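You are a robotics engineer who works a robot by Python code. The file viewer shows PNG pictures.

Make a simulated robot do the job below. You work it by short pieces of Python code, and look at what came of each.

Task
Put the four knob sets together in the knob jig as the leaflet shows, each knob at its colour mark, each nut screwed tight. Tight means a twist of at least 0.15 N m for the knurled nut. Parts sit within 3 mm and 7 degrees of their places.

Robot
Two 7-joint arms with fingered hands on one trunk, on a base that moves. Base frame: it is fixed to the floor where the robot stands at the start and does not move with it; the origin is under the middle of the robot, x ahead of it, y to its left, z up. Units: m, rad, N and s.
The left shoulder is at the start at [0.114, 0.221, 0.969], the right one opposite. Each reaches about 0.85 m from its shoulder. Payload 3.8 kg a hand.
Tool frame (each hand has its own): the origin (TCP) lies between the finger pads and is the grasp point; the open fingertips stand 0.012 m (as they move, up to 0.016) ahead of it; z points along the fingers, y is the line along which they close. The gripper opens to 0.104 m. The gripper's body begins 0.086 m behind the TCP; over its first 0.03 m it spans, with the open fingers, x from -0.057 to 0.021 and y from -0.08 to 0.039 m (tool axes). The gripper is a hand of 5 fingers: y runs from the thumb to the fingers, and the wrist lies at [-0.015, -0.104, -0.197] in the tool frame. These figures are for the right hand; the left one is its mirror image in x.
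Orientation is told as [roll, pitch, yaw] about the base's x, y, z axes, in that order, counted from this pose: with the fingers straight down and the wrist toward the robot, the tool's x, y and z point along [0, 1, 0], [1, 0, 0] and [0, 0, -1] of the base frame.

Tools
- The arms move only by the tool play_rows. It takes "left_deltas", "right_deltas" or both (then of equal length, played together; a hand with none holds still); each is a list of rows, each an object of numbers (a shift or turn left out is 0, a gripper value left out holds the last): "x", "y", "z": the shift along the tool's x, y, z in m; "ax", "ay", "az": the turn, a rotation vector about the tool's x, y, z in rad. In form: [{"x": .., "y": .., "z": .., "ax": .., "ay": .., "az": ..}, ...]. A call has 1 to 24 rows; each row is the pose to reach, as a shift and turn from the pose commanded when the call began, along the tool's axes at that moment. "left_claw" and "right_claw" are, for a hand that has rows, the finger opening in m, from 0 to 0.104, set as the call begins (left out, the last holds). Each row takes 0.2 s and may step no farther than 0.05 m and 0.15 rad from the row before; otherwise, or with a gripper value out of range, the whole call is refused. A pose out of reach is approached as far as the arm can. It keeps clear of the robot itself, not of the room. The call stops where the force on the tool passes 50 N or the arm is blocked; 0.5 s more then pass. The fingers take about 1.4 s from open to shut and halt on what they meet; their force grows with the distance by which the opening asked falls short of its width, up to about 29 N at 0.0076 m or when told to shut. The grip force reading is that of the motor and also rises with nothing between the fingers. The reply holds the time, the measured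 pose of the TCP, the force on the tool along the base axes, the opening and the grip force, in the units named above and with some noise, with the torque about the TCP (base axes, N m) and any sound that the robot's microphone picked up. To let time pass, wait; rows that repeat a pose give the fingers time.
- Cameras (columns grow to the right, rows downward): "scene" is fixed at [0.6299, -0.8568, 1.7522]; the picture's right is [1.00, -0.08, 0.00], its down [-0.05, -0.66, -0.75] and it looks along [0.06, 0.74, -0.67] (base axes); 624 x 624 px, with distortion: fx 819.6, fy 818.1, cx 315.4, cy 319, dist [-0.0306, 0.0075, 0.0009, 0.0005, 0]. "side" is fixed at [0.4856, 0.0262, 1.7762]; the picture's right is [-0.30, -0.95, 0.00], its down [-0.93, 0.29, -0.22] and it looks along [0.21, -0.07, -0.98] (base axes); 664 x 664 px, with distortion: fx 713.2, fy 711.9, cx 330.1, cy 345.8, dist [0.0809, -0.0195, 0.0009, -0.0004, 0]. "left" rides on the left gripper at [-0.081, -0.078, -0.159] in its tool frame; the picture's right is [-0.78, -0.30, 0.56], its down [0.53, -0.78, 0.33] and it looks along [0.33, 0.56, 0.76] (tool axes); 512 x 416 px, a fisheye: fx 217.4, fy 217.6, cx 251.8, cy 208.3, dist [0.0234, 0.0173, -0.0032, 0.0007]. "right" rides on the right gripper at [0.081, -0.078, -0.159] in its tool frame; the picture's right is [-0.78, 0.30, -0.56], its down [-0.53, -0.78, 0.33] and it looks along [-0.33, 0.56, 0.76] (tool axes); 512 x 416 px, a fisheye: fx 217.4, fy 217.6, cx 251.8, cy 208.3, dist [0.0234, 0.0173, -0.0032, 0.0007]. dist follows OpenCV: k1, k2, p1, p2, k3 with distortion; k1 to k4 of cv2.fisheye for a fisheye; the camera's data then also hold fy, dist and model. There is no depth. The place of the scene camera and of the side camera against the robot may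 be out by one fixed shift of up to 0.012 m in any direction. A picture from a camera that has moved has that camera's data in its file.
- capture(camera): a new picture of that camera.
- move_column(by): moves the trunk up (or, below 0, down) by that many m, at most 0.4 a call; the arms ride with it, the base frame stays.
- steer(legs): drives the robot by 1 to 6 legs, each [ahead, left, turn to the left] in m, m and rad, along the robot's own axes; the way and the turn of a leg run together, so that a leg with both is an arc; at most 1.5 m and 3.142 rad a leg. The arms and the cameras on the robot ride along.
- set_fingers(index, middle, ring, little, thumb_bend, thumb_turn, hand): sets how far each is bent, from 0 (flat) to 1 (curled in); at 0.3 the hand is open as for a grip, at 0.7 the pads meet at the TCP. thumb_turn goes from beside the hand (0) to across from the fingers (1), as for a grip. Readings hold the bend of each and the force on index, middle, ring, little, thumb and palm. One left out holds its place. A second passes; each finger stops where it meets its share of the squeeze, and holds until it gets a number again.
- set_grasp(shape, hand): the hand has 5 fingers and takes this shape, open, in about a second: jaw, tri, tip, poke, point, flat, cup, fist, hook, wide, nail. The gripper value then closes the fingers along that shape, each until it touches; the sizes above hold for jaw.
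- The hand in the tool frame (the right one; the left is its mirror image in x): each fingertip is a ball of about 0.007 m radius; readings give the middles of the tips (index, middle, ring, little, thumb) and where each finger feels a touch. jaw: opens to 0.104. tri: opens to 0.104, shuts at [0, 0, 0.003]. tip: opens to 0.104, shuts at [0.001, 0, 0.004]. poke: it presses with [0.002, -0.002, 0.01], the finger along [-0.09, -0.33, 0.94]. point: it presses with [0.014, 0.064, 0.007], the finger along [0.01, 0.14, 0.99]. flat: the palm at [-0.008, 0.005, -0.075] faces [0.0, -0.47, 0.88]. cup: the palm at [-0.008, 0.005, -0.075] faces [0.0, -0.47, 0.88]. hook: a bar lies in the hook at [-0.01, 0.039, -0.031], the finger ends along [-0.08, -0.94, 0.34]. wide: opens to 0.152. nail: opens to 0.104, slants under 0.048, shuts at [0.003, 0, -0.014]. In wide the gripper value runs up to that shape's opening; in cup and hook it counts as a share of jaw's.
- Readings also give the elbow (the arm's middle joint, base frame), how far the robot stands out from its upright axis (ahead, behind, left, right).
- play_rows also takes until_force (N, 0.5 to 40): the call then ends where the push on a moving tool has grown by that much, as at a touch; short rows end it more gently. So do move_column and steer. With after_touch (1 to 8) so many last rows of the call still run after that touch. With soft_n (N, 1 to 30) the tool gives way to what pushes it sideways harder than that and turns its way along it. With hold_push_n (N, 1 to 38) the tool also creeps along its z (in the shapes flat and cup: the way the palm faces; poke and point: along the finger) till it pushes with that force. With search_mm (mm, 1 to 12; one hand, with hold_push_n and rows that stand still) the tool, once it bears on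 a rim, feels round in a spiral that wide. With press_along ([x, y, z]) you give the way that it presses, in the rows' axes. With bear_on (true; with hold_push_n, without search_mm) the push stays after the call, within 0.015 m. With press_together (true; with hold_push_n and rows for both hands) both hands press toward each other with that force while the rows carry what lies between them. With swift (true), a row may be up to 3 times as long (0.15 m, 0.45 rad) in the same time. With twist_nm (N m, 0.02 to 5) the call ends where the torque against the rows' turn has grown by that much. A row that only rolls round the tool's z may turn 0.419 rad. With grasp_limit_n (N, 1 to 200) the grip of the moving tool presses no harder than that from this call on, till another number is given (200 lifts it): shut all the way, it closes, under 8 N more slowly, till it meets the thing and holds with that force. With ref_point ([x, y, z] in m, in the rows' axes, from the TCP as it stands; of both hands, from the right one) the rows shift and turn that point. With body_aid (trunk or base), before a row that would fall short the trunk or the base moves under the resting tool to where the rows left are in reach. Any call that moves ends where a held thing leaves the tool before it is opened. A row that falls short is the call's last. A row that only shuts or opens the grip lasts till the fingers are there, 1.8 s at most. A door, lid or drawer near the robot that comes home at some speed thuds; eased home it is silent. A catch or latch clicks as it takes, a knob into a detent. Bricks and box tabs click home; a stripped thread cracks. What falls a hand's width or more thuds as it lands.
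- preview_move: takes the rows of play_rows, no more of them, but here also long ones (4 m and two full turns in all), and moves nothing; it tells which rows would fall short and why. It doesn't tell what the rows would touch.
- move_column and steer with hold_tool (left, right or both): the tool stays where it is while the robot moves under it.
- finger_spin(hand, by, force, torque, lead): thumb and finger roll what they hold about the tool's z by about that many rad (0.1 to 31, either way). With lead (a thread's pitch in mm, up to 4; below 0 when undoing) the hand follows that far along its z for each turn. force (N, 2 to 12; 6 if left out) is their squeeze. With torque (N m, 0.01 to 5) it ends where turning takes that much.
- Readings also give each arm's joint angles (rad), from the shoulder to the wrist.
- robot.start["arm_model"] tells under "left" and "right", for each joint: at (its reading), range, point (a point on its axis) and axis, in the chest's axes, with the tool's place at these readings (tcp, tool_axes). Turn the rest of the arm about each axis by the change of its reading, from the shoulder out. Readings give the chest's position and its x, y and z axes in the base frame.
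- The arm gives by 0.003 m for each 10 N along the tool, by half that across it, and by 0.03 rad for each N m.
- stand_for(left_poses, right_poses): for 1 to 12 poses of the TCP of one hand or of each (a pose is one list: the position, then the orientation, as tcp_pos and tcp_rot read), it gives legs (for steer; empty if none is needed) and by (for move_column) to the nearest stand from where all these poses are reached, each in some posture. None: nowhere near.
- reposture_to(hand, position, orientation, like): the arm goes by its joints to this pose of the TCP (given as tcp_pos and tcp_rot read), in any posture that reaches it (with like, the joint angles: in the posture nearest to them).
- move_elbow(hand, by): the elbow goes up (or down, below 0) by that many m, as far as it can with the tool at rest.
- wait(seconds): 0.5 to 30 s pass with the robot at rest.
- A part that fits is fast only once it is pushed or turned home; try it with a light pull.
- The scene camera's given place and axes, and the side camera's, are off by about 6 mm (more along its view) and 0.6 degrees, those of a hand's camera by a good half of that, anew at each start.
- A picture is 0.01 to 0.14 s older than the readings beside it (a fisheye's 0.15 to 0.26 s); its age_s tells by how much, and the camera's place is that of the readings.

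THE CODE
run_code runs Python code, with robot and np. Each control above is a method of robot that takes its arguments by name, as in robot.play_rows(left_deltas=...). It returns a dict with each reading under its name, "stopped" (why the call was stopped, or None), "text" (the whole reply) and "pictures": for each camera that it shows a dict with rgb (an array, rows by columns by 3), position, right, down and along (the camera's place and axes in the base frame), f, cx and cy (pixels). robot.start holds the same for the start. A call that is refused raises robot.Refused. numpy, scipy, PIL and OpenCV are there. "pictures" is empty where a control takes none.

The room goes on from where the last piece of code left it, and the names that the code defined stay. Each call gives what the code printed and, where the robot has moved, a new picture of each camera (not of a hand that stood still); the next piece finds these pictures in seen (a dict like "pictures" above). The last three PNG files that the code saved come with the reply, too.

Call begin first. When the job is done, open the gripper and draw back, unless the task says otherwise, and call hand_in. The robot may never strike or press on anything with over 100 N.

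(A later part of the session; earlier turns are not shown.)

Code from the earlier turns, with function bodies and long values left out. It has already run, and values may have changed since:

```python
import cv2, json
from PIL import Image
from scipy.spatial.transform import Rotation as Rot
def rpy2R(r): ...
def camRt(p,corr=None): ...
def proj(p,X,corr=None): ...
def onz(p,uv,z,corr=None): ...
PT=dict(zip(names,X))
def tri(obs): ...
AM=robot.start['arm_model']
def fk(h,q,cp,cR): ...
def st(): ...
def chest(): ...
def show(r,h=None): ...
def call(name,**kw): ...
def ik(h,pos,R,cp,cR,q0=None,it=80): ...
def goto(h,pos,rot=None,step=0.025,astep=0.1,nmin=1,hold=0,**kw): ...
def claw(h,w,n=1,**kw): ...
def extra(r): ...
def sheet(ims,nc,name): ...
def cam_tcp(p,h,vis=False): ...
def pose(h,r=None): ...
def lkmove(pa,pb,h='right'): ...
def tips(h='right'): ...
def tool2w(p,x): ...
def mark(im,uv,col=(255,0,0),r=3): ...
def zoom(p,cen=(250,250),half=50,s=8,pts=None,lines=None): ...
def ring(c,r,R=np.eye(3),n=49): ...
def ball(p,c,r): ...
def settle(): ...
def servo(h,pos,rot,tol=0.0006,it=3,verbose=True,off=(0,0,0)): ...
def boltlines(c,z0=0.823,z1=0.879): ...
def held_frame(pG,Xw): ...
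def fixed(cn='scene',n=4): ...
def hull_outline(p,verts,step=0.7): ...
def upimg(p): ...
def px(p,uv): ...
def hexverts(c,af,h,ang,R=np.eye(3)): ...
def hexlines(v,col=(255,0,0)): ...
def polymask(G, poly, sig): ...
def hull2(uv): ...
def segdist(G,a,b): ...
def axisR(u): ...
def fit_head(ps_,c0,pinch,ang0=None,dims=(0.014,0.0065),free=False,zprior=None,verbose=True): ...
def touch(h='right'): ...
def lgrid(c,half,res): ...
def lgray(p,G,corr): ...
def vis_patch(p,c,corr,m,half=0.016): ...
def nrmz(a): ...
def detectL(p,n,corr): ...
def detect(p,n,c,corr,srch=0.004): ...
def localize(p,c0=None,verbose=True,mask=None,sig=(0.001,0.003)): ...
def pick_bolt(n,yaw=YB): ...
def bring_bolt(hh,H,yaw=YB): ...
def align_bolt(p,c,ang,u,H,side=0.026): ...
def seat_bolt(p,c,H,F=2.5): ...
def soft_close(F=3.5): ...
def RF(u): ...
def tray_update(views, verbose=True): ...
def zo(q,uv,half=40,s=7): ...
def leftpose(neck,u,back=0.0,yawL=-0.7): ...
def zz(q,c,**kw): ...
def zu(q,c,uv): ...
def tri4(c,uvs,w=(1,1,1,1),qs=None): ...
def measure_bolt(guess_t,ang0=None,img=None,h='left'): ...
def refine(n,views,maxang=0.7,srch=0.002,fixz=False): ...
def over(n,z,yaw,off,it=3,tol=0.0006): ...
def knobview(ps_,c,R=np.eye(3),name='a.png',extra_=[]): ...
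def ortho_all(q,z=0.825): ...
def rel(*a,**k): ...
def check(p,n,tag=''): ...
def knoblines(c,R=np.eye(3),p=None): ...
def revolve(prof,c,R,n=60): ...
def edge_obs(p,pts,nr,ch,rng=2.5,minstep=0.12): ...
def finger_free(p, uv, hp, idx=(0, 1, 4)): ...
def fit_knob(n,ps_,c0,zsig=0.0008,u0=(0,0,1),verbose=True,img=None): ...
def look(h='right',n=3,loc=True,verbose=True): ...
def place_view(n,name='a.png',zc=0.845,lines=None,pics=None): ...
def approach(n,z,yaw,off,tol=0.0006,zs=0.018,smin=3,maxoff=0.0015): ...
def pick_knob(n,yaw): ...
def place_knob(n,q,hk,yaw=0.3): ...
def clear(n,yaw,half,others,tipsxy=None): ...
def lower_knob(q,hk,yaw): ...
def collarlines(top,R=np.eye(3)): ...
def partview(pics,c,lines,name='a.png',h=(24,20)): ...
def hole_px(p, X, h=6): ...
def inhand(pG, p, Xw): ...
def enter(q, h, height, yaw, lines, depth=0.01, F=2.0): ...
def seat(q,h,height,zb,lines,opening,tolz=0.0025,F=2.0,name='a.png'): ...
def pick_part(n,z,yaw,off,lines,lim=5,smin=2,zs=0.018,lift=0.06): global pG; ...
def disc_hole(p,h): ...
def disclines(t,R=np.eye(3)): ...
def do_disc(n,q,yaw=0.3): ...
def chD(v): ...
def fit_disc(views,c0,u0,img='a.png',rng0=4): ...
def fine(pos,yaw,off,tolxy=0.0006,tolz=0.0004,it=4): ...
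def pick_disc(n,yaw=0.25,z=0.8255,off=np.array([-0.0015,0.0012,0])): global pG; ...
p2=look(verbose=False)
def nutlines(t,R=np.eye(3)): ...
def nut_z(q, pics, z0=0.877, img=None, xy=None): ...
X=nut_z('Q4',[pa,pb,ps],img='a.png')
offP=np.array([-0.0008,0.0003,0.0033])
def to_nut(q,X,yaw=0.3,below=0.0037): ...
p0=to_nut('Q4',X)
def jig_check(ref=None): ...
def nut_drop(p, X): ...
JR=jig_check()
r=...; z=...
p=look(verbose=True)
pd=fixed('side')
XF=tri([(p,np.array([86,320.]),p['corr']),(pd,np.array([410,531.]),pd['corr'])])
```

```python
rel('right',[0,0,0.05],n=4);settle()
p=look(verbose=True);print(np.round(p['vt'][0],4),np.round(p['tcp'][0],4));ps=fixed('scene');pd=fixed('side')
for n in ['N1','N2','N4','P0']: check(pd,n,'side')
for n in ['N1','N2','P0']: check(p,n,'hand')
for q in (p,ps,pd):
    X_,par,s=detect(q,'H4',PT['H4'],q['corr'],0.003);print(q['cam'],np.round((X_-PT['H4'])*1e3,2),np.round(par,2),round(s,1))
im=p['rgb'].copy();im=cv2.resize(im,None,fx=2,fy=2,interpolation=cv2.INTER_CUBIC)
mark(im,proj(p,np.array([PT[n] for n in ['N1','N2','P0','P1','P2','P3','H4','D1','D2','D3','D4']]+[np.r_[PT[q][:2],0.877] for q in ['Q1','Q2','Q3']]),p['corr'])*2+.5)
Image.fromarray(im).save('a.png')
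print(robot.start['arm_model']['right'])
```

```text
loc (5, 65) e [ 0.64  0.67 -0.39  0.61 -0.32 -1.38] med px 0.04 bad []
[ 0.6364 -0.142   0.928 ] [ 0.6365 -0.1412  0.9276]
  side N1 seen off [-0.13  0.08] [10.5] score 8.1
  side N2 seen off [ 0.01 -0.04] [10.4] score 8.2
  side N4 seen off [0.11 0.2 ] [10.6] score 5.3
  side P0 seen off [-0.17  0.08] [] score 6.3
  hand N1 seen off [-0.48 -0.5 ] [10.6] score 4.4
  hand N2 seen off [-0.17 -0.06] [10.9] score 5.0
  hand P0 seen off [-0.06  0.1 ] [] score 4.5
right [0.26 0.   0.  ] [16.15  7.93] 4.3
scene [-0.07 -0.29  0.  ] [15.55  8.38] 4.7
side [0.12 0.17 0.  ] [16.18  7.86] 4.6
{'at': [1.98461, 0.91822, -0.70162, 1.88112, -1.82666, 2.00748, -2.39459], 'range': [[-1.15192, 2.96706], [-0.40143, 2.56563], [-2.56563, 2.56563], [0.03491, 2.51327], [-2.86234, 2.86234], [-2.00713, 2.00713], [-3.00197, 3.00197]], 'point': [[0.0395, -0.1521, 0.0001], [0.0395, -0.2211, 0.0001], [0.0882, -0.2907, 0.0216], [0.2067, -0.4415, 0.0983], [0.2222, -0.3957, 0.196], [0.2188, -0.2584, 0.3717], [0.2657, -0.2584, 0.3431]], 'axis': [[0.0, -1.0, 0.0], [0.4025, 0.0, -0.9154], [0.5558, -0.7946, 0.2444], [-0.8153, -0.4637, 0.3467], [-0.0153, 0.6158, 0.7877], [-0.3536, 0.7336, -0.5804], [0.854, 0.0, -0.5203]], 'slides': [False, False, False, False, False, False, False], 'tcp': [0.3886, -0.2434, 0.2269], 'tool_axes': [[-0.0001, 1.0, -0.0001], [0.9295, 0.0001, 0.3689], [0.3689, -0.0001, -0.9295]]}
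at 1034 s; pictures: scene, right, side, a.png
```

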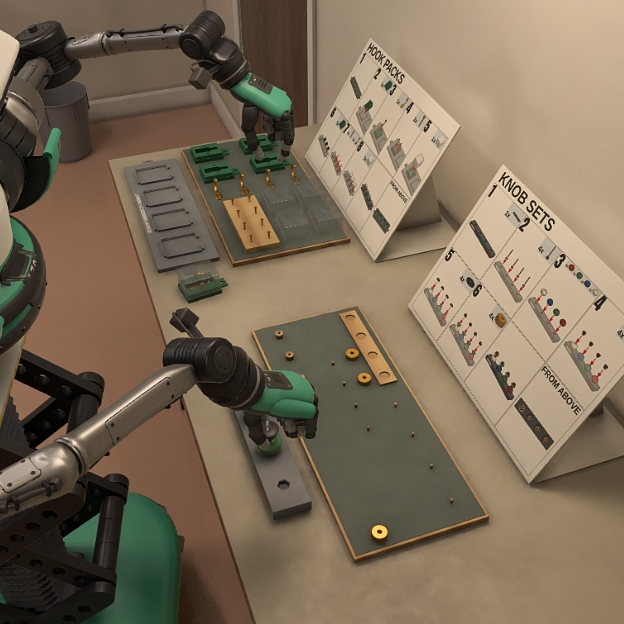

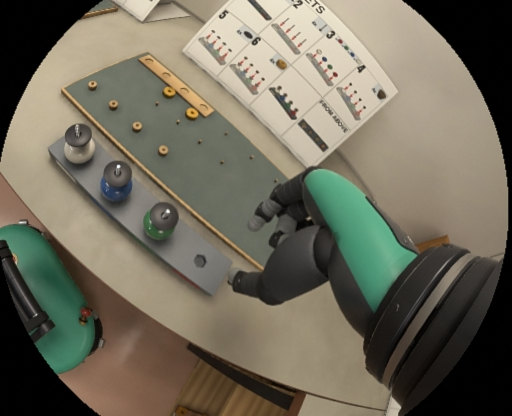

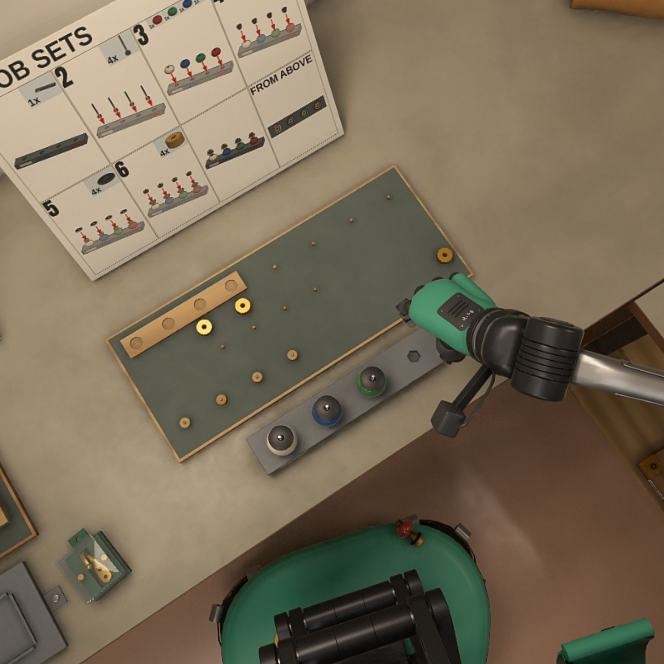

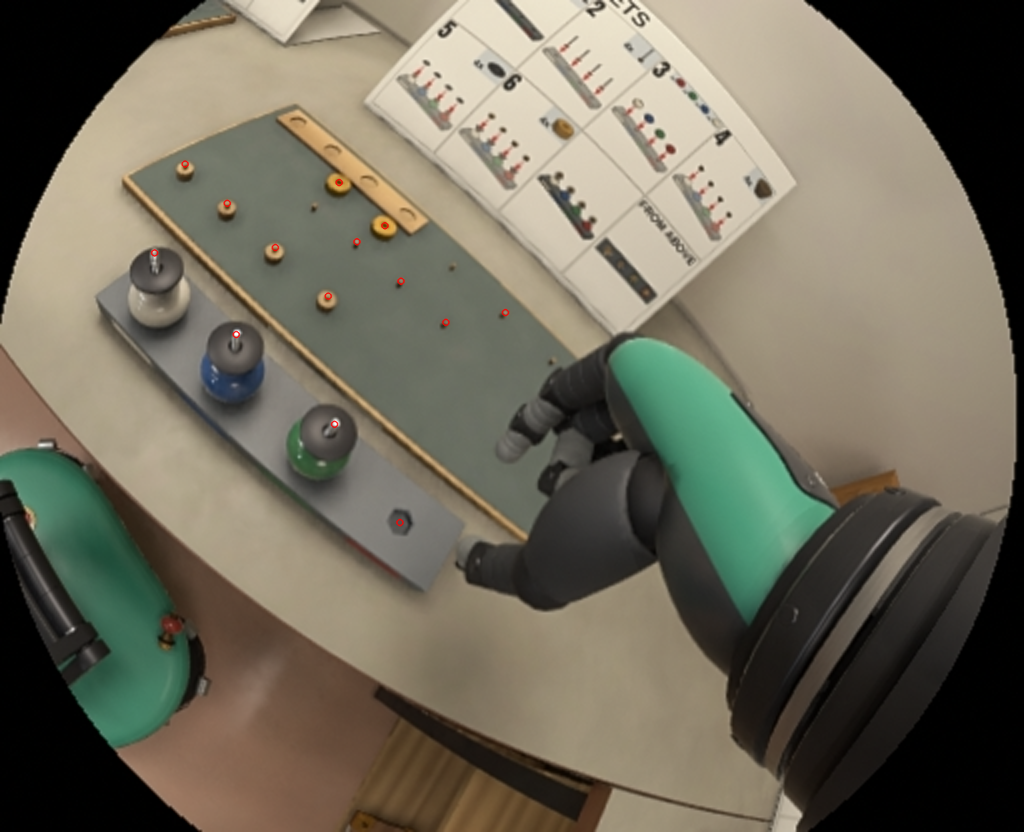

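```python
print({k:robot.start[k] for k in ['trunk travel left (down, up)','robot x, y, heading','stands out','chest position','chest axes']})
def px_of(q,X): return proj(q,X,q['corr'])
sheet([zoom(p,px_of(p,XF),25,14),zoom(pd,(410,531),25,14)],2,'a.png')
for yw in [2.12,-1.02,0.55,1.2]:
    for z in [0.40,0.33,0.29]:
        try: s=robot.stand_for(right_poses=[[0.386,-0.111,z,0,0,yw]]);print(yw,z,s['text'].replace('\n',' | ')[:200])
        except robot.Refused as e: print(yw,z,'refused',e)
```

```text
{'trunk travel left (down, up)': [-0.075, 0.381], 'robot x, y, heading': [-0.0002, 0.0034, 0.003], 'stands out': [0.646, 0.316, 0.472, 0.521], 'chest position': [0.0768, 0.0016, 0.9835], 'chest axes': [[0.9294, 0.0, -0.369], [0.0, 1.0, 0.0], [0.369, 0.0, 0.9294]]}
2.12 0.4 legs: [[-0.075, 0.075, 0.0]] | by: -0.2
2.12 0.33 legs: [[-0.075, 0.075, 0.0]] | by: -0.2
2.12 0.29 legs: [] | by: -0.2
-1.02 0.4 legs: [[-0.075, 0.075, 0.0]] | by: -0.1
-1.02 0.33 legs: [[-0.075, 0.075, 0.0]] | by: -0.2
-1.02 0.29 legs: [[-0.075, 0.075, 0.0]] | by: -0.2
0.55 0.4 legs: [] | by: -0.1
0.55 0.33 legs: [] | by: -0.2
0.55 0.29 legs: [] | by: -0.2
1.2 0.4 legs: [] | by: -0.1
1.2 0.33 legs: [] | by: -0.2
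1.2 0.29 legs: [] | by: -0.2
at 1034 s; pictures: scene, side, a.png
```

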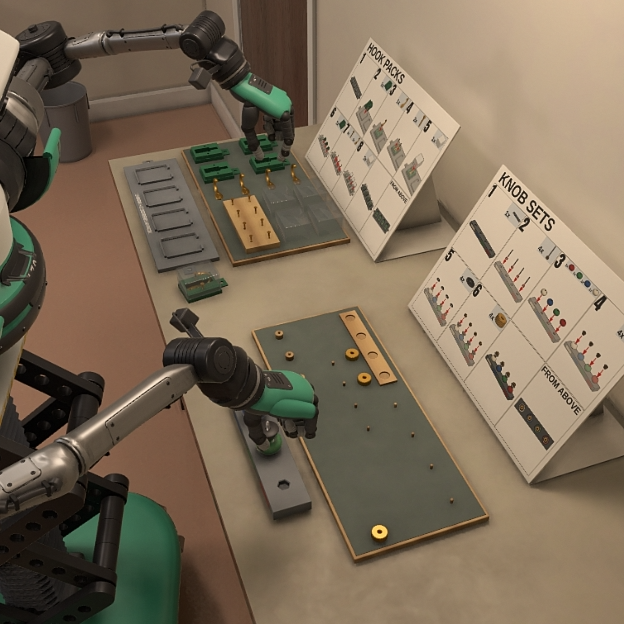

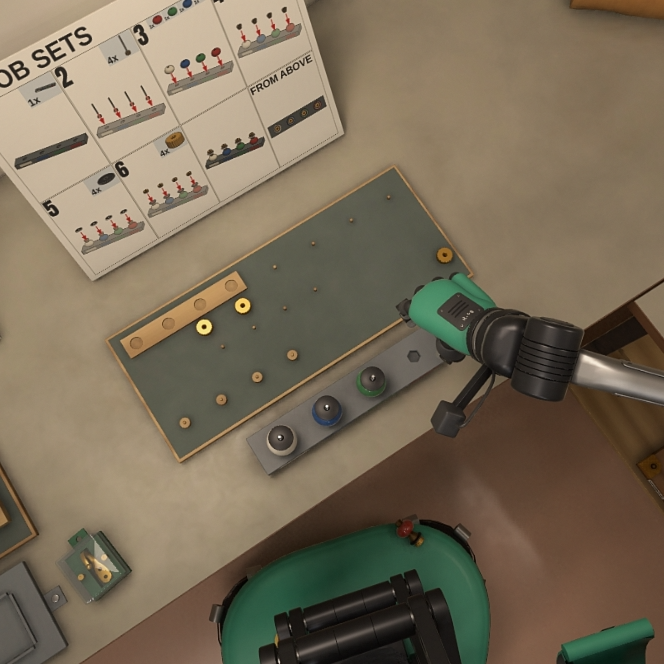

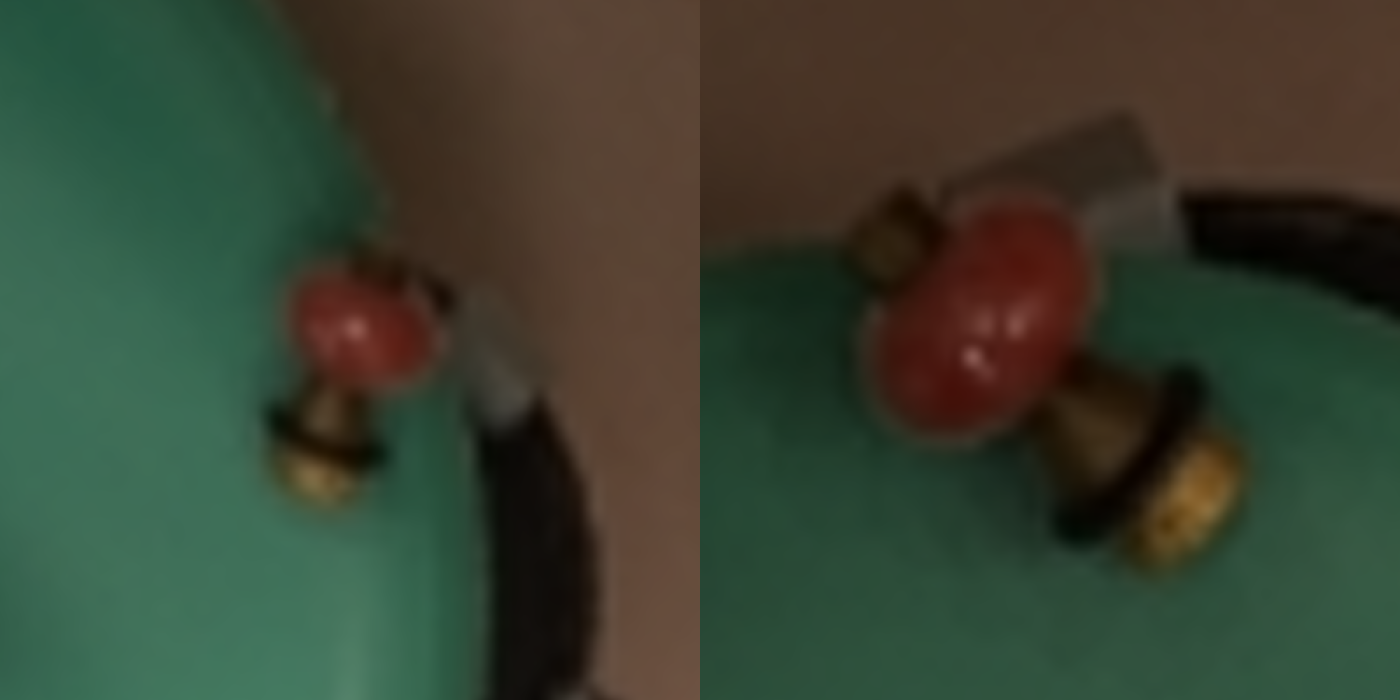

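```python
E=onz(pd,np.array([[330,502.],[528,369.],[130,634.]]),0.80,pd['corr']);print(E)
def edge_dist(X): 
    d=E[1]-E[2];n=np.array([-d[1],d[0]])/np.linalg.norm(d[:2]);n=n*np.sign(-n[0]);return (np.asarray(X)[...,:2]-E[0,:2])@n
cp,cR=chest();q=None
for pos,yw in [((0.60,-0.25,0.93),0.45),((0.53,-0.38,0.90),0.5),((0.50,-0.38,0.75),0.55),((0.46,-0.30,0.62),0.7),((0.43,-0.20,0.52),1.0),((0.43,-0.20,0.52),1.5),((0.43,-0.20,0.52),2.1)]:
    q,err,m,j,el=ik('right',np.array(pos),rpy2R([0,0,yw]),cp,cR,q0=q)
    print(pos,yw,'edge %.3f'%edge_dist(pos),np.round(q,2),round(err,4),round(m,2),j,np.round(el,3))
# trunk 0.2 lower (estimate)
a=0.45;cR2=Rot.from_rotvec([0,-a,0]).as_matrix();print(cR, cR2)
```

```text
[[ 0.486   0.0259  0.8   ]
 [ 0.5759 -0.2871  0.8   ]
 [ 0.4089  0.3128  0.8   ]]
(0.6, -0.25, 0.93) 0.45 edge -0.036 [ 1.32  1.68 -1.3   2.28 -1.73  0.83 -2.94] 0.0 0.06 6 [ 0.227 -0.468  1.164]
(0.53, -0.38, 0.9) 0.5 edge 0.066 [ 2.15  2.09 -2.04  2.12 -1.5   1.04 -3.  ] 0.1301 0.0 6 [ 0.123 -0.441  1.089]
(0.5, -0.38, 0.75) 0.55 edge 0.095 [ 2.23  2.11 -2.5   1.94 -1.54  0.73 -3.  ] 0.19 0.0 6 [ 0.123 -0.434  1.067]
(0.46, -0.3, 0.62) 0.7 edge 0.112 [ 2.67  2.57 -2.57  1.67 -1.63  1.01 -3.  ] 0.3357 0.0 1 [ 0.115 -0.347  0.946]
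(0.43, -0.2, 0.52) 1.0 edge 0.114 [ 2.84  2.57 -2.57  1.45 -1.59  1.15 -3.  ] 0.4812 0.0 1 [ 0.152 -0.347  0.93 ]
(0.43, -0.2, 0.52) 1.5 edge 0.114 [ 2.97  2.57 -2.57  0.82 -1.76  1.45 -3.  ] 0.599 0.0 0 [ 0.18  -0.347  0.922]
(0.43, -0.2, 0.52) 2.1 edge 0.114 [ 0.96  0.88 -2.    1.33 -0.89  0.67  0.9 ] 0.0 0.56 2 [ 0.373 -0.382  1.006]
[[ 0.9913  0.003   0.1319]
 [-0.003   1.     -0.0004]
 [-0.1319  0.      0.9913]] [[ 0.9004 -0.     -0.435 ]
 [ 0.      1.     -0.    ]
 [ 0.435   0.      0.9004]]
at 1034 s; pictures: none, as the robot has not moved
```

```python
cp2=np.array([0.277,0.05,0.933]);cR2=Rot.from_rotvec([0,0.45,0]).as_matrix()
rg=np.array(AM['right']['range']);rng=np.random.default_rng(0)
aS=np.array([0.84,0.52,0]);aS/=np.linalg.norm(aS)
def postures(pos,R,cp,cR,N=14):
    out=[]
    for k in range(N):
        q0=np.r_[rng.uniform(0,1.5),rng.uniform(0.2,1.2),rng.uniform(-1.8,-0.3),rng.uniform(.6,1.8),rng.uniform(-2.6,2.6),rng.uniform(-1.5,1.5),rng.uniform(-2.6,2.6)]
        q,err,m,j,el=ik('right',pos,R,cp,cR,q0=q0,it=60)
        if err<0.002 and not any(np.abs(q-o[0]).max()<0.9 for o in out): out.append((q,m,j,el))
    return out
for yw in [2.12,-1.02,0.55]:
    for tl in [0,0.45,-0.45]:
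        R=Rot.from_rotvec(aS*tl).as_matrix()@rpy2R([0,0,yw]);w=np.array([0.39,-0.108,0.285])+R@[-0.015,-0.104,-0.197]
        print('yaw',yw,'tilt',tl,'wrist',np.round(w,3))
        for q,m,j,el in postures(np.array([0.39,-0.108,0.285]),R,cp2,cR2): print('    ',np.round(q,2),round(m,2),j,np.round(el,3))
```

```text
yaw 2.12 tilt 0 wrist [ 0.457 -0.189  0.482]
     [ 1.47  0.67 -2.54  1.68 -0.67  0.12  0.94] 0.03 2 [ 0.504 -0.34   0.771]
     [ 0.03  0.63 -0.54  1.69  1.05 -1.1  -1.9 ] 0.83 3 [ 0.236 -0.33   0.681]
     [ 0.45  0.9  -1.15  1.69 -1.83  0.77  1.42] 0.83 3 [ 0.324 -0.383  0.713]
     [ 0.76  0.94 -1.55  1.69  1.44 -0.6  -1.67] 0.83 3 [ 0.372 -0.39   0.729]
yaw 2.12 tilt 0.45 wrist [ 0.497 -0.253  0.417]
     [ 0.72  0.81 -1.44  1.25 -0.9   1.01  0.67] 0.99 5 [ 0.376 -0.363  0.703]
     [ 0.33  0.66 -0.76  1.25  1.75 -1.28 -2.34] 0.66 6 [ 0.306 -0.335  0.672]
     [ 1.26 -0.33  2.36  1.25 -1.34 -1.55  2.79] 0.07 1 [ 0.503 -0.095  0.706]
yaw 2.12 tilt -0.45 wrist [ 0.407 -0.107  0.508]
     [ 0.36  0.79 -1.19  1.84  0.39 -0.95 -1.02] 0.67 3 [ 0.303 -0.36   0.692]
     [ 0.39  0.8  -1.23  1.84 -2.74  0.95  2.15] 0.12 4 [ 0.309 -0.362  0.693]
yaw -1.02 tilt 0 wrist [ 0.323 -0.027  0.482]
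     [-0.2   0.29 -0.72  1.69  2.25  1.32 -0.99] 0.61 4 [ 0.158 -0.237  0.675]
     [-0.17  0.32 -0.76  1.69 -0.86 -1.35  2.17] 0.65 5 [ 0.166 -0.245  0.673]
     [ 1.16  0.27 -2.45  1.69 -2.74  1.64  0.12] 0.12 2 [ 0.482 -0.232  0.684]
     [ 1.2   0.23 -2.5   1.69  0.46 -1.62 -2.97] 0.03 6 [ 0.491 -0.221  0.688]
yaw -1.02 tilt 0.45 wrist [ 0.373 -0.109  0.508]
     [-0.03  0.67 -0.81  1.87 -0.15 -1.16  2.08] 0.64 3 [ 0.218 -0.334  0.691]
     [-0.33  0.24 -0.35  1.87  2.82  1.06 -1.55] 0.04 4 [ 0.131 -0.231  0.694]
yaw -1.02 tilt -0.45 wrist [0.283 0.037 0.417]
     [-0.19 -0.07 -0.57  1.23  1.56  1.44 -0.73] 0.33 1 [ 0.158 -0.134  0.669]
     [-0.12  0.03 -0.74  1.23 -1.41 -1.55  2.42] 0.43 1 [ 0.174 -0.16   0.658]
     [ 0.94 -0.02 -2.49  1.23  0.56 -1.96 -3.  ] 0.0 6 [ 0.429 -0.147  0.648]
     [ 0.93 -0.01 -2.46  1.23 -2.61  1.97  0.13] 0.04 5 [ 0.427 -0.151  0.646]
yaw 0.55 tilt 0 wrist [ 0.309 -0.175  0.482]
     [ 0.26  0.96 -1.36  1.8  -0.97 -0.62  1.65] 0.72 3 [ 0.284 -0.394  0.727]
     [-0.45  0.44 -0.32  1.8   0.06 -0.17 -0.07] 0.7 0 [ 0.12  -0.287  0.727]
     [-0.09  0.86 -0.91  1.8   2.19  0.44 -1.73] 0.67 4 [ 0.222 -0.377  0.727]
yaw 0.55 tilt 0.45 wrist [ 0.354 -0.247  0.456]
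     [ 0.17  0.99 -1.09  1.64 -2.58 -0.14 -2.76] 0.24 6 [ 0.276 -0.401  0.737]
     [ 0.35  1.03 -1.32  1.64  1.02  0.2   0.01] 0.88 3 [ 0.302 -0.406  0.74 ]
     [-0.04  0.9  -0.79  1.64 -0.62  0.14  1.43] 0.88 3 [ 0.238 -0.387  0.731]
     [-0.19  0.77 -0.54  1.64  1.91 -0.26 -1.26] 0.88 3 [ 0.201 -0.363  0.724]
     [ 0.76  1.02 -1.86  1.64 -1.7  -0.38  2.92] 0.08 6 [ 0.359 -0.405  0.745]
yaw 0.55 tilt -0.45 wrist [ 0.263 -0.101  0.469]
     [-0.05  0.68 -1.08  1.7  -1.19 -0.93  1.25] 0.82 3 [ 0.208 -0.334  0.695]
     [-0.58 -0.18 -0.06  1.7  -0.03  0.1  -0.85] 0.22 1 [ 0.081 -0.118  0.743]
     [ 0.08  0.72 -1.24  1.7   2.02  1.02 -1.85] 0.82 3 [ 0.235 -0.343  0.691]
at 1034 s; pictures: none, as the robot has not moved
```

```python
print(onz(pd,np.array([[632,305.],[663,355.],[663,283.],[610,318.]]),0.80,pd['corr']))
print(onz(pd,np.array([[530,388.],[590,352.]]),0.0,pd['corr']))
HP=np.array([[0,0,0],[0.01,0.06,0],[0,-0.06,0],[-0.05,0.04,-0.04],[0.02,0.07,-0.05],[0.081,-0.078,-0.159],[0.10,-0.09,-0.18],[-0.015,-0.104,-0.197]])
HR=np.array([.01,.015,.015,.015,.015,.03,.025,.05])
def clear_room(q,cp,cR):
    p_,R_,pts,ax=fk('right',q,cp,cR)
    P=np.vstack([p_+HP@R_.T,[pts[3]],[(pts[3]+pts[5])/2]]);rad=np.r_[HR,.065,.04]
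    e=edge_dist(P);top=np.where(P[:,1]>-0.19,0.885,0.83);dz=np.maximum(P[:,2]-top,0.70-P[:,2])
    d=np.where((e>0)&(dz>0),np.hypot(e,dz),np.maximum(e,dz))-rad
    return p_,R_,P,d
cp,cR=chest();qc=np.array(st()['right_joint angles'])
RG=rpy2R([0,0,2.12])
qT,err,m,j,el=ik('right',np.array([0.36,-0.26,0.52]),RG,cp,cR,q0=np.array([0.45,0.9,-1.15,1.69,-1.83,0.77,1.42]));print(np.round(qT,2),err,el)
q1,err,m,j,el=ik('right',np.array([0.62,-0.28,0.97]),rpy2R([0,0,-0.3]),cp,cR,q0=qc);print(np.round(q1,2),err,el)
def jpath(qs,n=8):
    return [a+(b-a)*s for a,b in zip(qs[:-1],qs[1:]) for s in np.arange(1,n+1)/n]
for q in jpath([qc,q1,qT],6):
    p_,R_,P,d=clear_room(q,cp,cR);print(np.round(q,2),np.round(p_,3),'z',np.round(R_[:,2],2),'clear %.3f'%d.min(),d.argmin(),'ymin %.2f'%P[:,1].min())
```

```text
[[ 0.6186 -0.4557  0.8   ]
 [ 0.5403 -0.4678  0.8   ]
 [ 0.6355 -0.5081  0.8   ]
 [ 0.6101 -0.4201  0.8   ]]
[[ 0.6062 -0.5345  0.    ]
 [ 0.648  -0.7094  0.    ]]
[ 0.31  1.07 -1.22  1.42 -1.31  0.85  0.88] 3.470107975306058e-16 [ 0.2669 -0.4174  0.9945]
[ 1.54  1.57 -1.37  2.33 -2.12  1.3  -2.01] 1.700483748298404e-16 [ 0.257  -0.4668  1.1562]
[ 1.99  1.31 -1.94  2.26 -2.    0.94 -2.36] [ 0.637 -0.156  0.935] z [-0.02  0.02 -1.  ] clear 0.035 1 ymin -0.45
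[ 1.9   1.36 -1.83  2.27 -2.02  1.01 -2.29] [ 0.636 -0.175  0.941] z [-0.02  0.03 -1.  ] clear 0.040 1 ymin -0.45
[ 1.81  1.42 -1.71  2.29 -2.04  1.08 -2.22] [ 0.635 -0.197  0.947] z [-0.02  0.03 -1.  ] clear 0.046 1 ymin -0.46
[ 1.72  1.47 -1.6   2.3  -2.07  1.15 -2.15] [ 0.632 -0.223  0.954] z [-0.02  0.03 -1.  ] clear 0.108 1 ymin -0.46
[ 1.63  1.52 -1.48  2.32 -2.09  1.22 -2.08] [ 0.627 -0.25   0.961] z [-0.01  0.02 -1.  ] clear 0.115 1 ymin -0.46
[ 1.54  1.57 -1.37  2.33 -2.12  1.3  -2.01] [ 0.62 -0.28  0.97] z [-0. -0. -1.] clear 0.125 1 ymin -0.47
[ 1.34  1.49 -1.34  2.18 -1.98  1.22 -1.53] [ 0.622 -0.255  0.898] z [-0.06  0.4  -0.91] clear 0.036 1 ymin -0.46
[ 1.13  1.4  -1.32  2.03 -1.85  1.15 -1.05] [ 0.617 -0.241  0.824] z [ 0.06  0.65 -0.76] clear -0.057 1 ymin -0.46
[ 0.93  1.32 -1.3   1.88 -1.71  1.07 -0.56] [ 0.596 -0.239  0.744] z [ 0.28  0.68 -0.68] clear -0.058 2 ymin -0.45
[ 0.72  1.24 -1.27  1.73 -1.58  1.   -0.08] [ 0.549 -0.247  0.659] z [ 0.43  0.5  -0.75] clear -0.007 2 ymin -0.44
[ 0.52  1.15 -1.25  1.57 -1.44  0.93  0.4 ] [ 0.469 -0.256  0.58 ] z [ 0.34  0.22 -0.91] clear 0.034 7 ymin -0.43
[ 0.31  1.07 -1.22  1.42 -1.31  0.85  0.88] [ 0.36 -0.26  0.52] z [ 0.  0. -1.] clear 0.105 7 ymin -0.42
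at 1034 s; pictures: none, as the robot has not moved
```

```python
print(np.round(onz(p2,np.array([[311,93.],[340,118.],[380,160.],[426,210.]]),0.80,p2['corr']),3))
im=cv2.resize(p2['rgb'][40:330,280:512],None,fx=3,fy=3,interpolation=cv2.INTER_CUBIC)
mark(im,(np.array([[311,93.],[340,118.],[380,160.],[426,210.]])-[280,40]+.5)*3-.5)
Image.fromarray(im).save('a.png')
sp=robot.start['pictures'];print(sp.keys())
Image.fromarray(np.hstack([sp['scene']['rgb'],sp['side']['rgb'][40:]])).save('b.png')
print(np.round(tri([(p,np.array([50,328.]),p['corr']),(pd,np.array([412,576.]),pd['corr'])]),3))
```

```text
[[ 0.617 -0.455  0.8  ]
 [ 0.492 -0.486  0.8  ]
 [ 0.247 -0.529  0.8  ]
 [-0.393 -0.734  0.8  ]]
dict_keys(['scene', 'right', 'left', 'side'])
[ 0.325 -0.077  0.466]
at 1034 s; pictures: a.png, b.png
```

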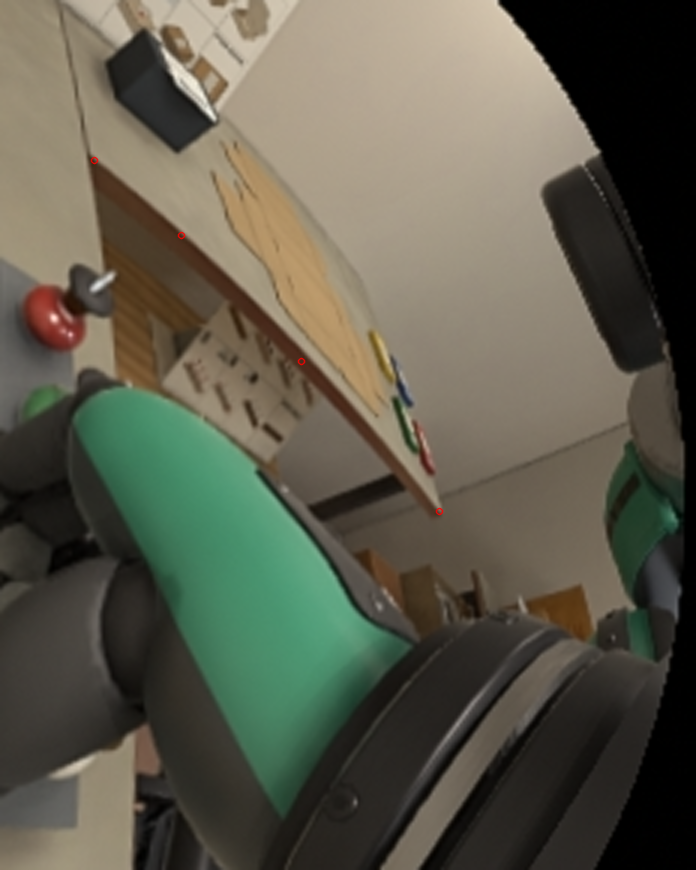

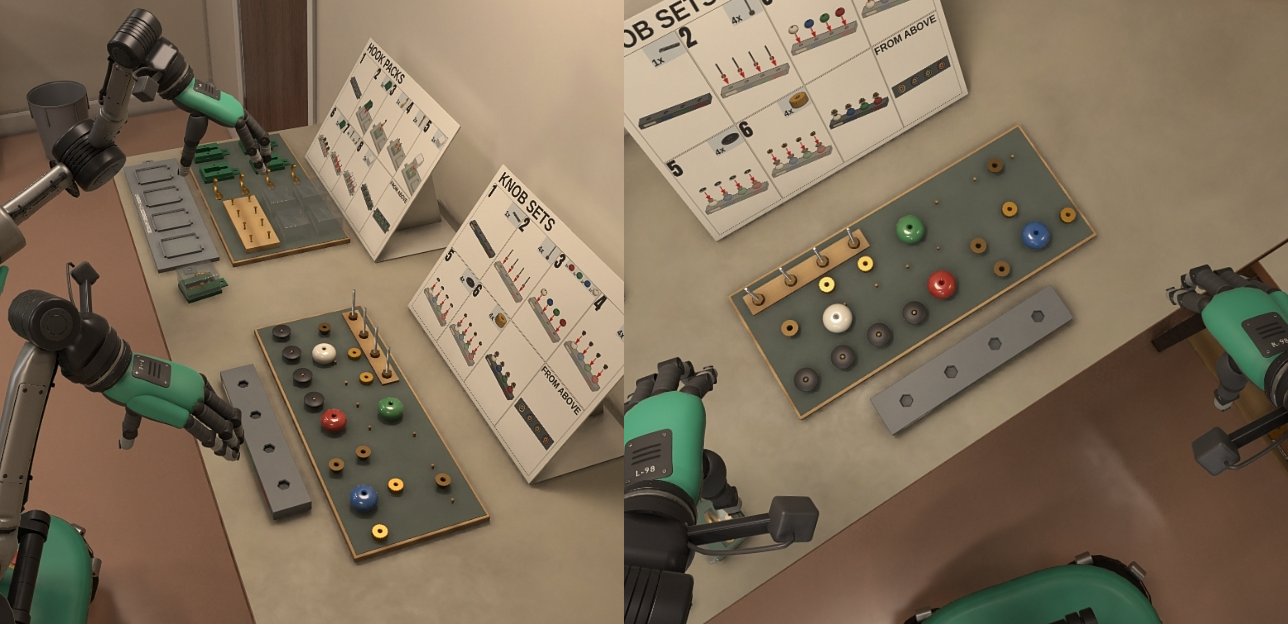

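```python
r=call('move_column',by=0.2,hold_tool='left');show(r);print(extra(r),r['chest position'],r['chest axes'],r['trunk travel left (down, up)'])
CHD=[(0.075,np.array([0.0768,0.9835]),0.378),(0.23,np.array([0.0107,1.1576]),0.135)]
settle();ps=fixed('scene');pd=fixed('side');p=look(verbose=True)
print(px_of(ps,XF),px_of(p,XF))
sheet([zoom(q,px_of(q,XF),30,10) for q in (ps,pd,p)],3,'a.png')
```

```text
t=1037.2 stopped=None
 left pos [0.6422 0.3808 1.0478] rot [-0.002  0.002 -0.208] F [0.2, 0.1, -0.1] M [-0.01, 0.04, -0.01] w 0.0203 gf 0.0 ff [0.0, 0.0, 0.1, 0.0, 0.1, 0.0] q [ 1.9   1.4  -2.26  1.95  1.12 -0.62  0.57]
 right pos [ 0.6388 -0.1417  1.128 ] rot [0.    0.007 0.428] F [-0.1, -0.4, 0.2] M [-0.03, 0.04, -0.03] w 0.0379 gf 0.1 ff [0.0, 0.0, 0.1, 0.0, 0.1, 0.0] q [ 1.32  1.19 -1.4   2.1  -2.    1.   -2.58]
[] [0.1522, 0.0477, 1.3605] [[1.0, -0.003, -0.0026], [0.003, 1.0, 0.0], [0.0026, 0.0, 1.0]] [-0.43, 0.026]
loc (6, 72) e [ 0.98  0.65 -0.02  0.52 -0.29 -1.34] med px 0.06 bad []
[154.3294 658.7089] [ 91.7738 308.8795]
at 1038 s; pictures: scene, right, side, a.png
```

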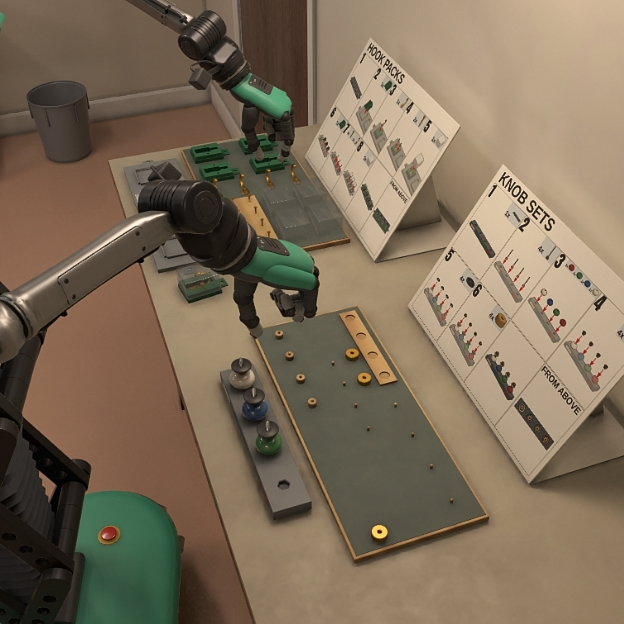

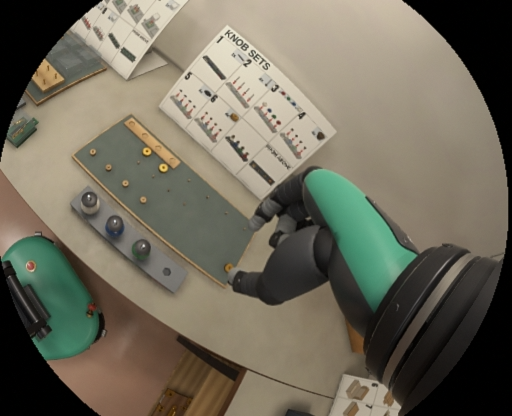

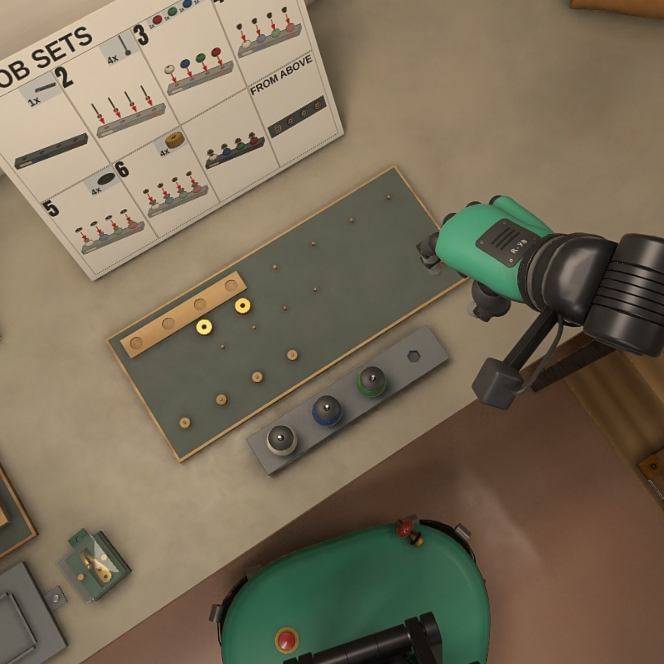

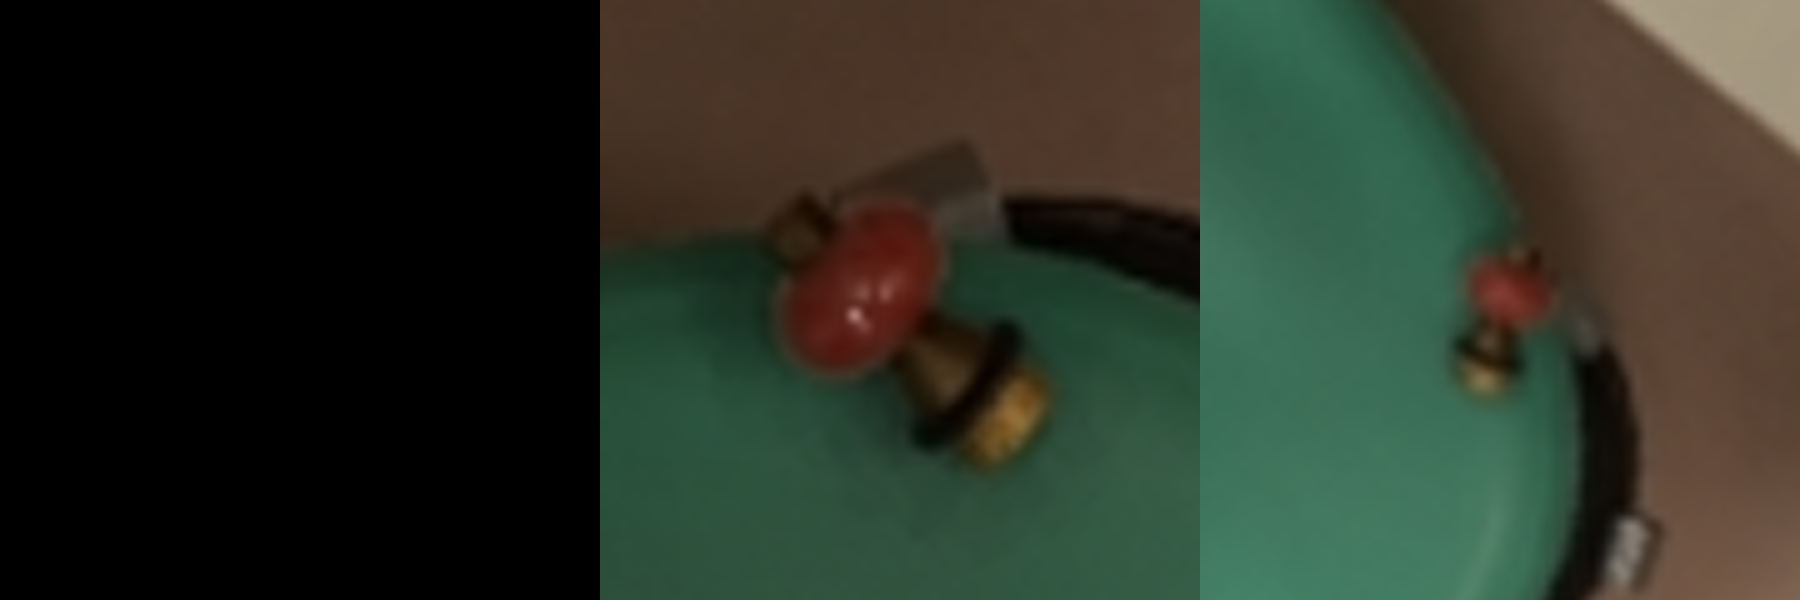

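```python
cp,cR=chest();CHD.append((0.43,np.array([cp[0]-0.181,cp[2]]),0.003))
def chest_at(tr):
    T=np.array([c[0] for c in CHD]);f=lambda v:np.polyval(np.polyfit(T,v,min(2,len(T)-1)),tr)
    return np.array([0.181+f([c[1][0] for c in CHD]),0.048,f([c[1][1] for c in CHD])]),Rot.from_rotvec([0,f([c[2] for c in CHD]),0]).as_matrix()
for tr in [0,0.03,0.075,0.12,0.16]:
    a,b=chest_at(tr);print(tr,np.round(a+b@AM['right']['point'][1],3))
q=np.array([0.45,0.9,-1.15,1.69,-1.83,0.77,1.42])
for tr,pos in [(0.075,(0.39,-0.11,0.285)),(0.15,(0.40,-0.17,0.42)),(0.3,(0.40,-0.2,0.60)),(0.43,(0.40,-0.2,0.75)),(0.43,(0.42,-0.2,0.88)),(0.43,(0.46,-0.2,1.0))]:
    a,b=chest_at(tr);q,err,m,j,el=ik('right',np.array(pos),rpy2R([0,0,2.12]),a,b,q0=q);p_,R_,P,d=clear_room(q,a,b)
    print(tr,pos,np.round(q,2),round(err,4),round(m,2),j,np.round(el,3),'clear %.3f'%d.min())
qA=q.copy();qc=np.array(st()['right_joint angles'])
for q in jpath([qc,qA],8):
    p_,R_,P,d=clear_room(q,cp,cR);print(np.round(q,2),np.round(p_,3),'z',np.round(R_[:,2],2),'clear %.3f'%d.min(),d.argmin(),'zmin %.2f'%P[:,2].min())
```

```text
0 [ 0.335 -0.173  0.874]
0.03 [ 0.318 -0.173  0.912]
0.075 [ 0.295 -0.173  0.969]
0.12 [ 0.273 -0.173  1.024]
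0.16 [ 0.256 -0.173  1.072]
0.075 (0.39, -0.11, 0.285) [ 0.51  0.76 -1.29  1.4  -1.66  0.71  1.24] 0.0 1.12 3 [ 0.334 -0.353  0.741] clear 0.149
0.15 (0.4, -0.17, 0.42) [ 0.48  0.94 -1.3   1.5  -1.5   0.79  1.16] 0.0 1.02 3 [ 0.314 -0.392  0.872] clear 0.074
0.3 (0.4, -0.2, 0.6) [ 0.43  0.94 -1.33  1.4  -1.37  0.89  1.06] 0.0 1.12 3 [ 0.288 -0.393  1.05 ] clear 0.050
0.43 (0.4, -0.2, 0.75) [ 0.43  0.96 -1.35  1.43 -1.35  0.92  1.1 ] 0.0 1.09 5 [ 0.277 -0.396  1.19 ] clear 0.091
0.43 (0.42, -0.2, 0.88) [ 0.57  1.24 -1.29  1.84 -1.35  1.05  1.33] 0.0 0.67 3 [ 0.265 -0.44   1.261] clear 0.079
0.43 (0.46, -0.2, 1.0) [ 0.81  1.34 -1.23  1.99 -1.21  1.26  1.48] 0.0 0.52 3 [ 0.266 -0.451  1.303] clear 0.145
[ 1.26  1.21 -1.38  2.08 -1.91  1.04 -2.07] [ 0.617 -0.129  1.111] z [-0.19  0.33 -0.92] clear 0.202 1 zmin 1.10
[ 1.19  1.23 -1.35  2.07 -1.81  1.07 -1.56] [ 0.605 -0.122  1.099] z [-0.18  0.63 -0.76] clear 0.173 1 zmin 1.07
[ 1.13  1.25 -1.33  2.06 -1.71  1.1  -1.06] [ 0.599 -0.125  1.085] z [-0.01  0.8  -0.6 ] clear 0.142 1 zmin 1.04
[ 1.07  1.27 -1.31  2.04 -1.61  1.13 -0.55] [ 0.591 -0.138  1.066] z [ 0.25  0.81 -0.54] clear 0.115 1 zmin 1.02
[ 1.    1.29 -1.29  2.03 -1.51  1.17 -0.04] [ 0.575 -0.157  1.043] z [ 0.45  0.66 -0.61] clear 0.096 1 zmin 1.00
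[ 0.94  1.3  -1.27  2.02 -1.41  1.2   0.46] [ 0.547 -0.177  1.021] z [ 0.49  0.42 -0.76] clear 0.097 1 zmin 0.99
[ 0.88  1.32 -1.25  2.   -1.31  1.23  0.97] [ 0.506 -0.193  1.005] z [ 0.33  0.17 -0.93] clear 0.120 1 zmin 0.99
[ 0.81  1.34 -1.23  1.99 -1.21  1.26  1.48] [ 0.459 -0.201  1.   ] z [ 0.  0. -1.] clear 0.146 1 zmin 1.00
at 1038 s; pictures: none, as the robot has not moved
```

```python
call('set_grasp',shape='tri',hand='right');claw('right',0.05,n=3)
r=call('reposture_to',hand='right',position=[0.46,-0.2,1.02],orientation=[0,0,2.12],like=[float(x) for x in qA]);show(r,'right');print(extra(r),r['right_elbow'])
if not r['stopped'] and abs(r['right_joint angles'][6]-1.48)<0.6:
    goto('right',(0.39,-0.2,0.92),[0,0,2.12],step=0.025)
    r=goto('right',(0.385,-0.2,0.72),[0,0,2.12],step=0.025);show(r,'right');print(r['right_elbow'],r['chest position'])
    settle();pL1=look(loc=False);pd=fixed('side')
    sheet([zoom(q,px_of(q,XF),30,10) for q in (pd,pL1)],2,'a.png')
```

```text
t=1044.8 stopped=None
 right pos [ 0.4608 -0.2005  1.0198] rot [0.001 0.001 2.122] F [0.4, 0.0, 0.2] M [0.03, 0.04, 0.01] w 0.0497 gf 0.1 ff [0.1, 0.1, 0.0, 0.0, 0.0, 0.0] q [ 0.83  1.36 -1.2   2.02 -1.19  1.3   1.5 ]
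[] [0.2632, -0.4543, 1.3126]
t=1048.6 stopped=None
 right pos [ 0.3839 -0.2005  0.7217] rot [ 0.    -0.001  2.114] F [0.4, 0.7, 0.5] M [0.01, 0.0, -0.01] w 0.0497 gf 0.0 ff [0.0, 0.0, 0.1, 0.1, 0.0, 0.0] q [ 0.42  0.91 -1.4   1.33 -1.31  0.87  1.02]
[0.278, -0.3861, 1.1781] [0.1523, 0.0478, 1.3604]
at 1049 s; pictures: scene, right, side, a.png
```

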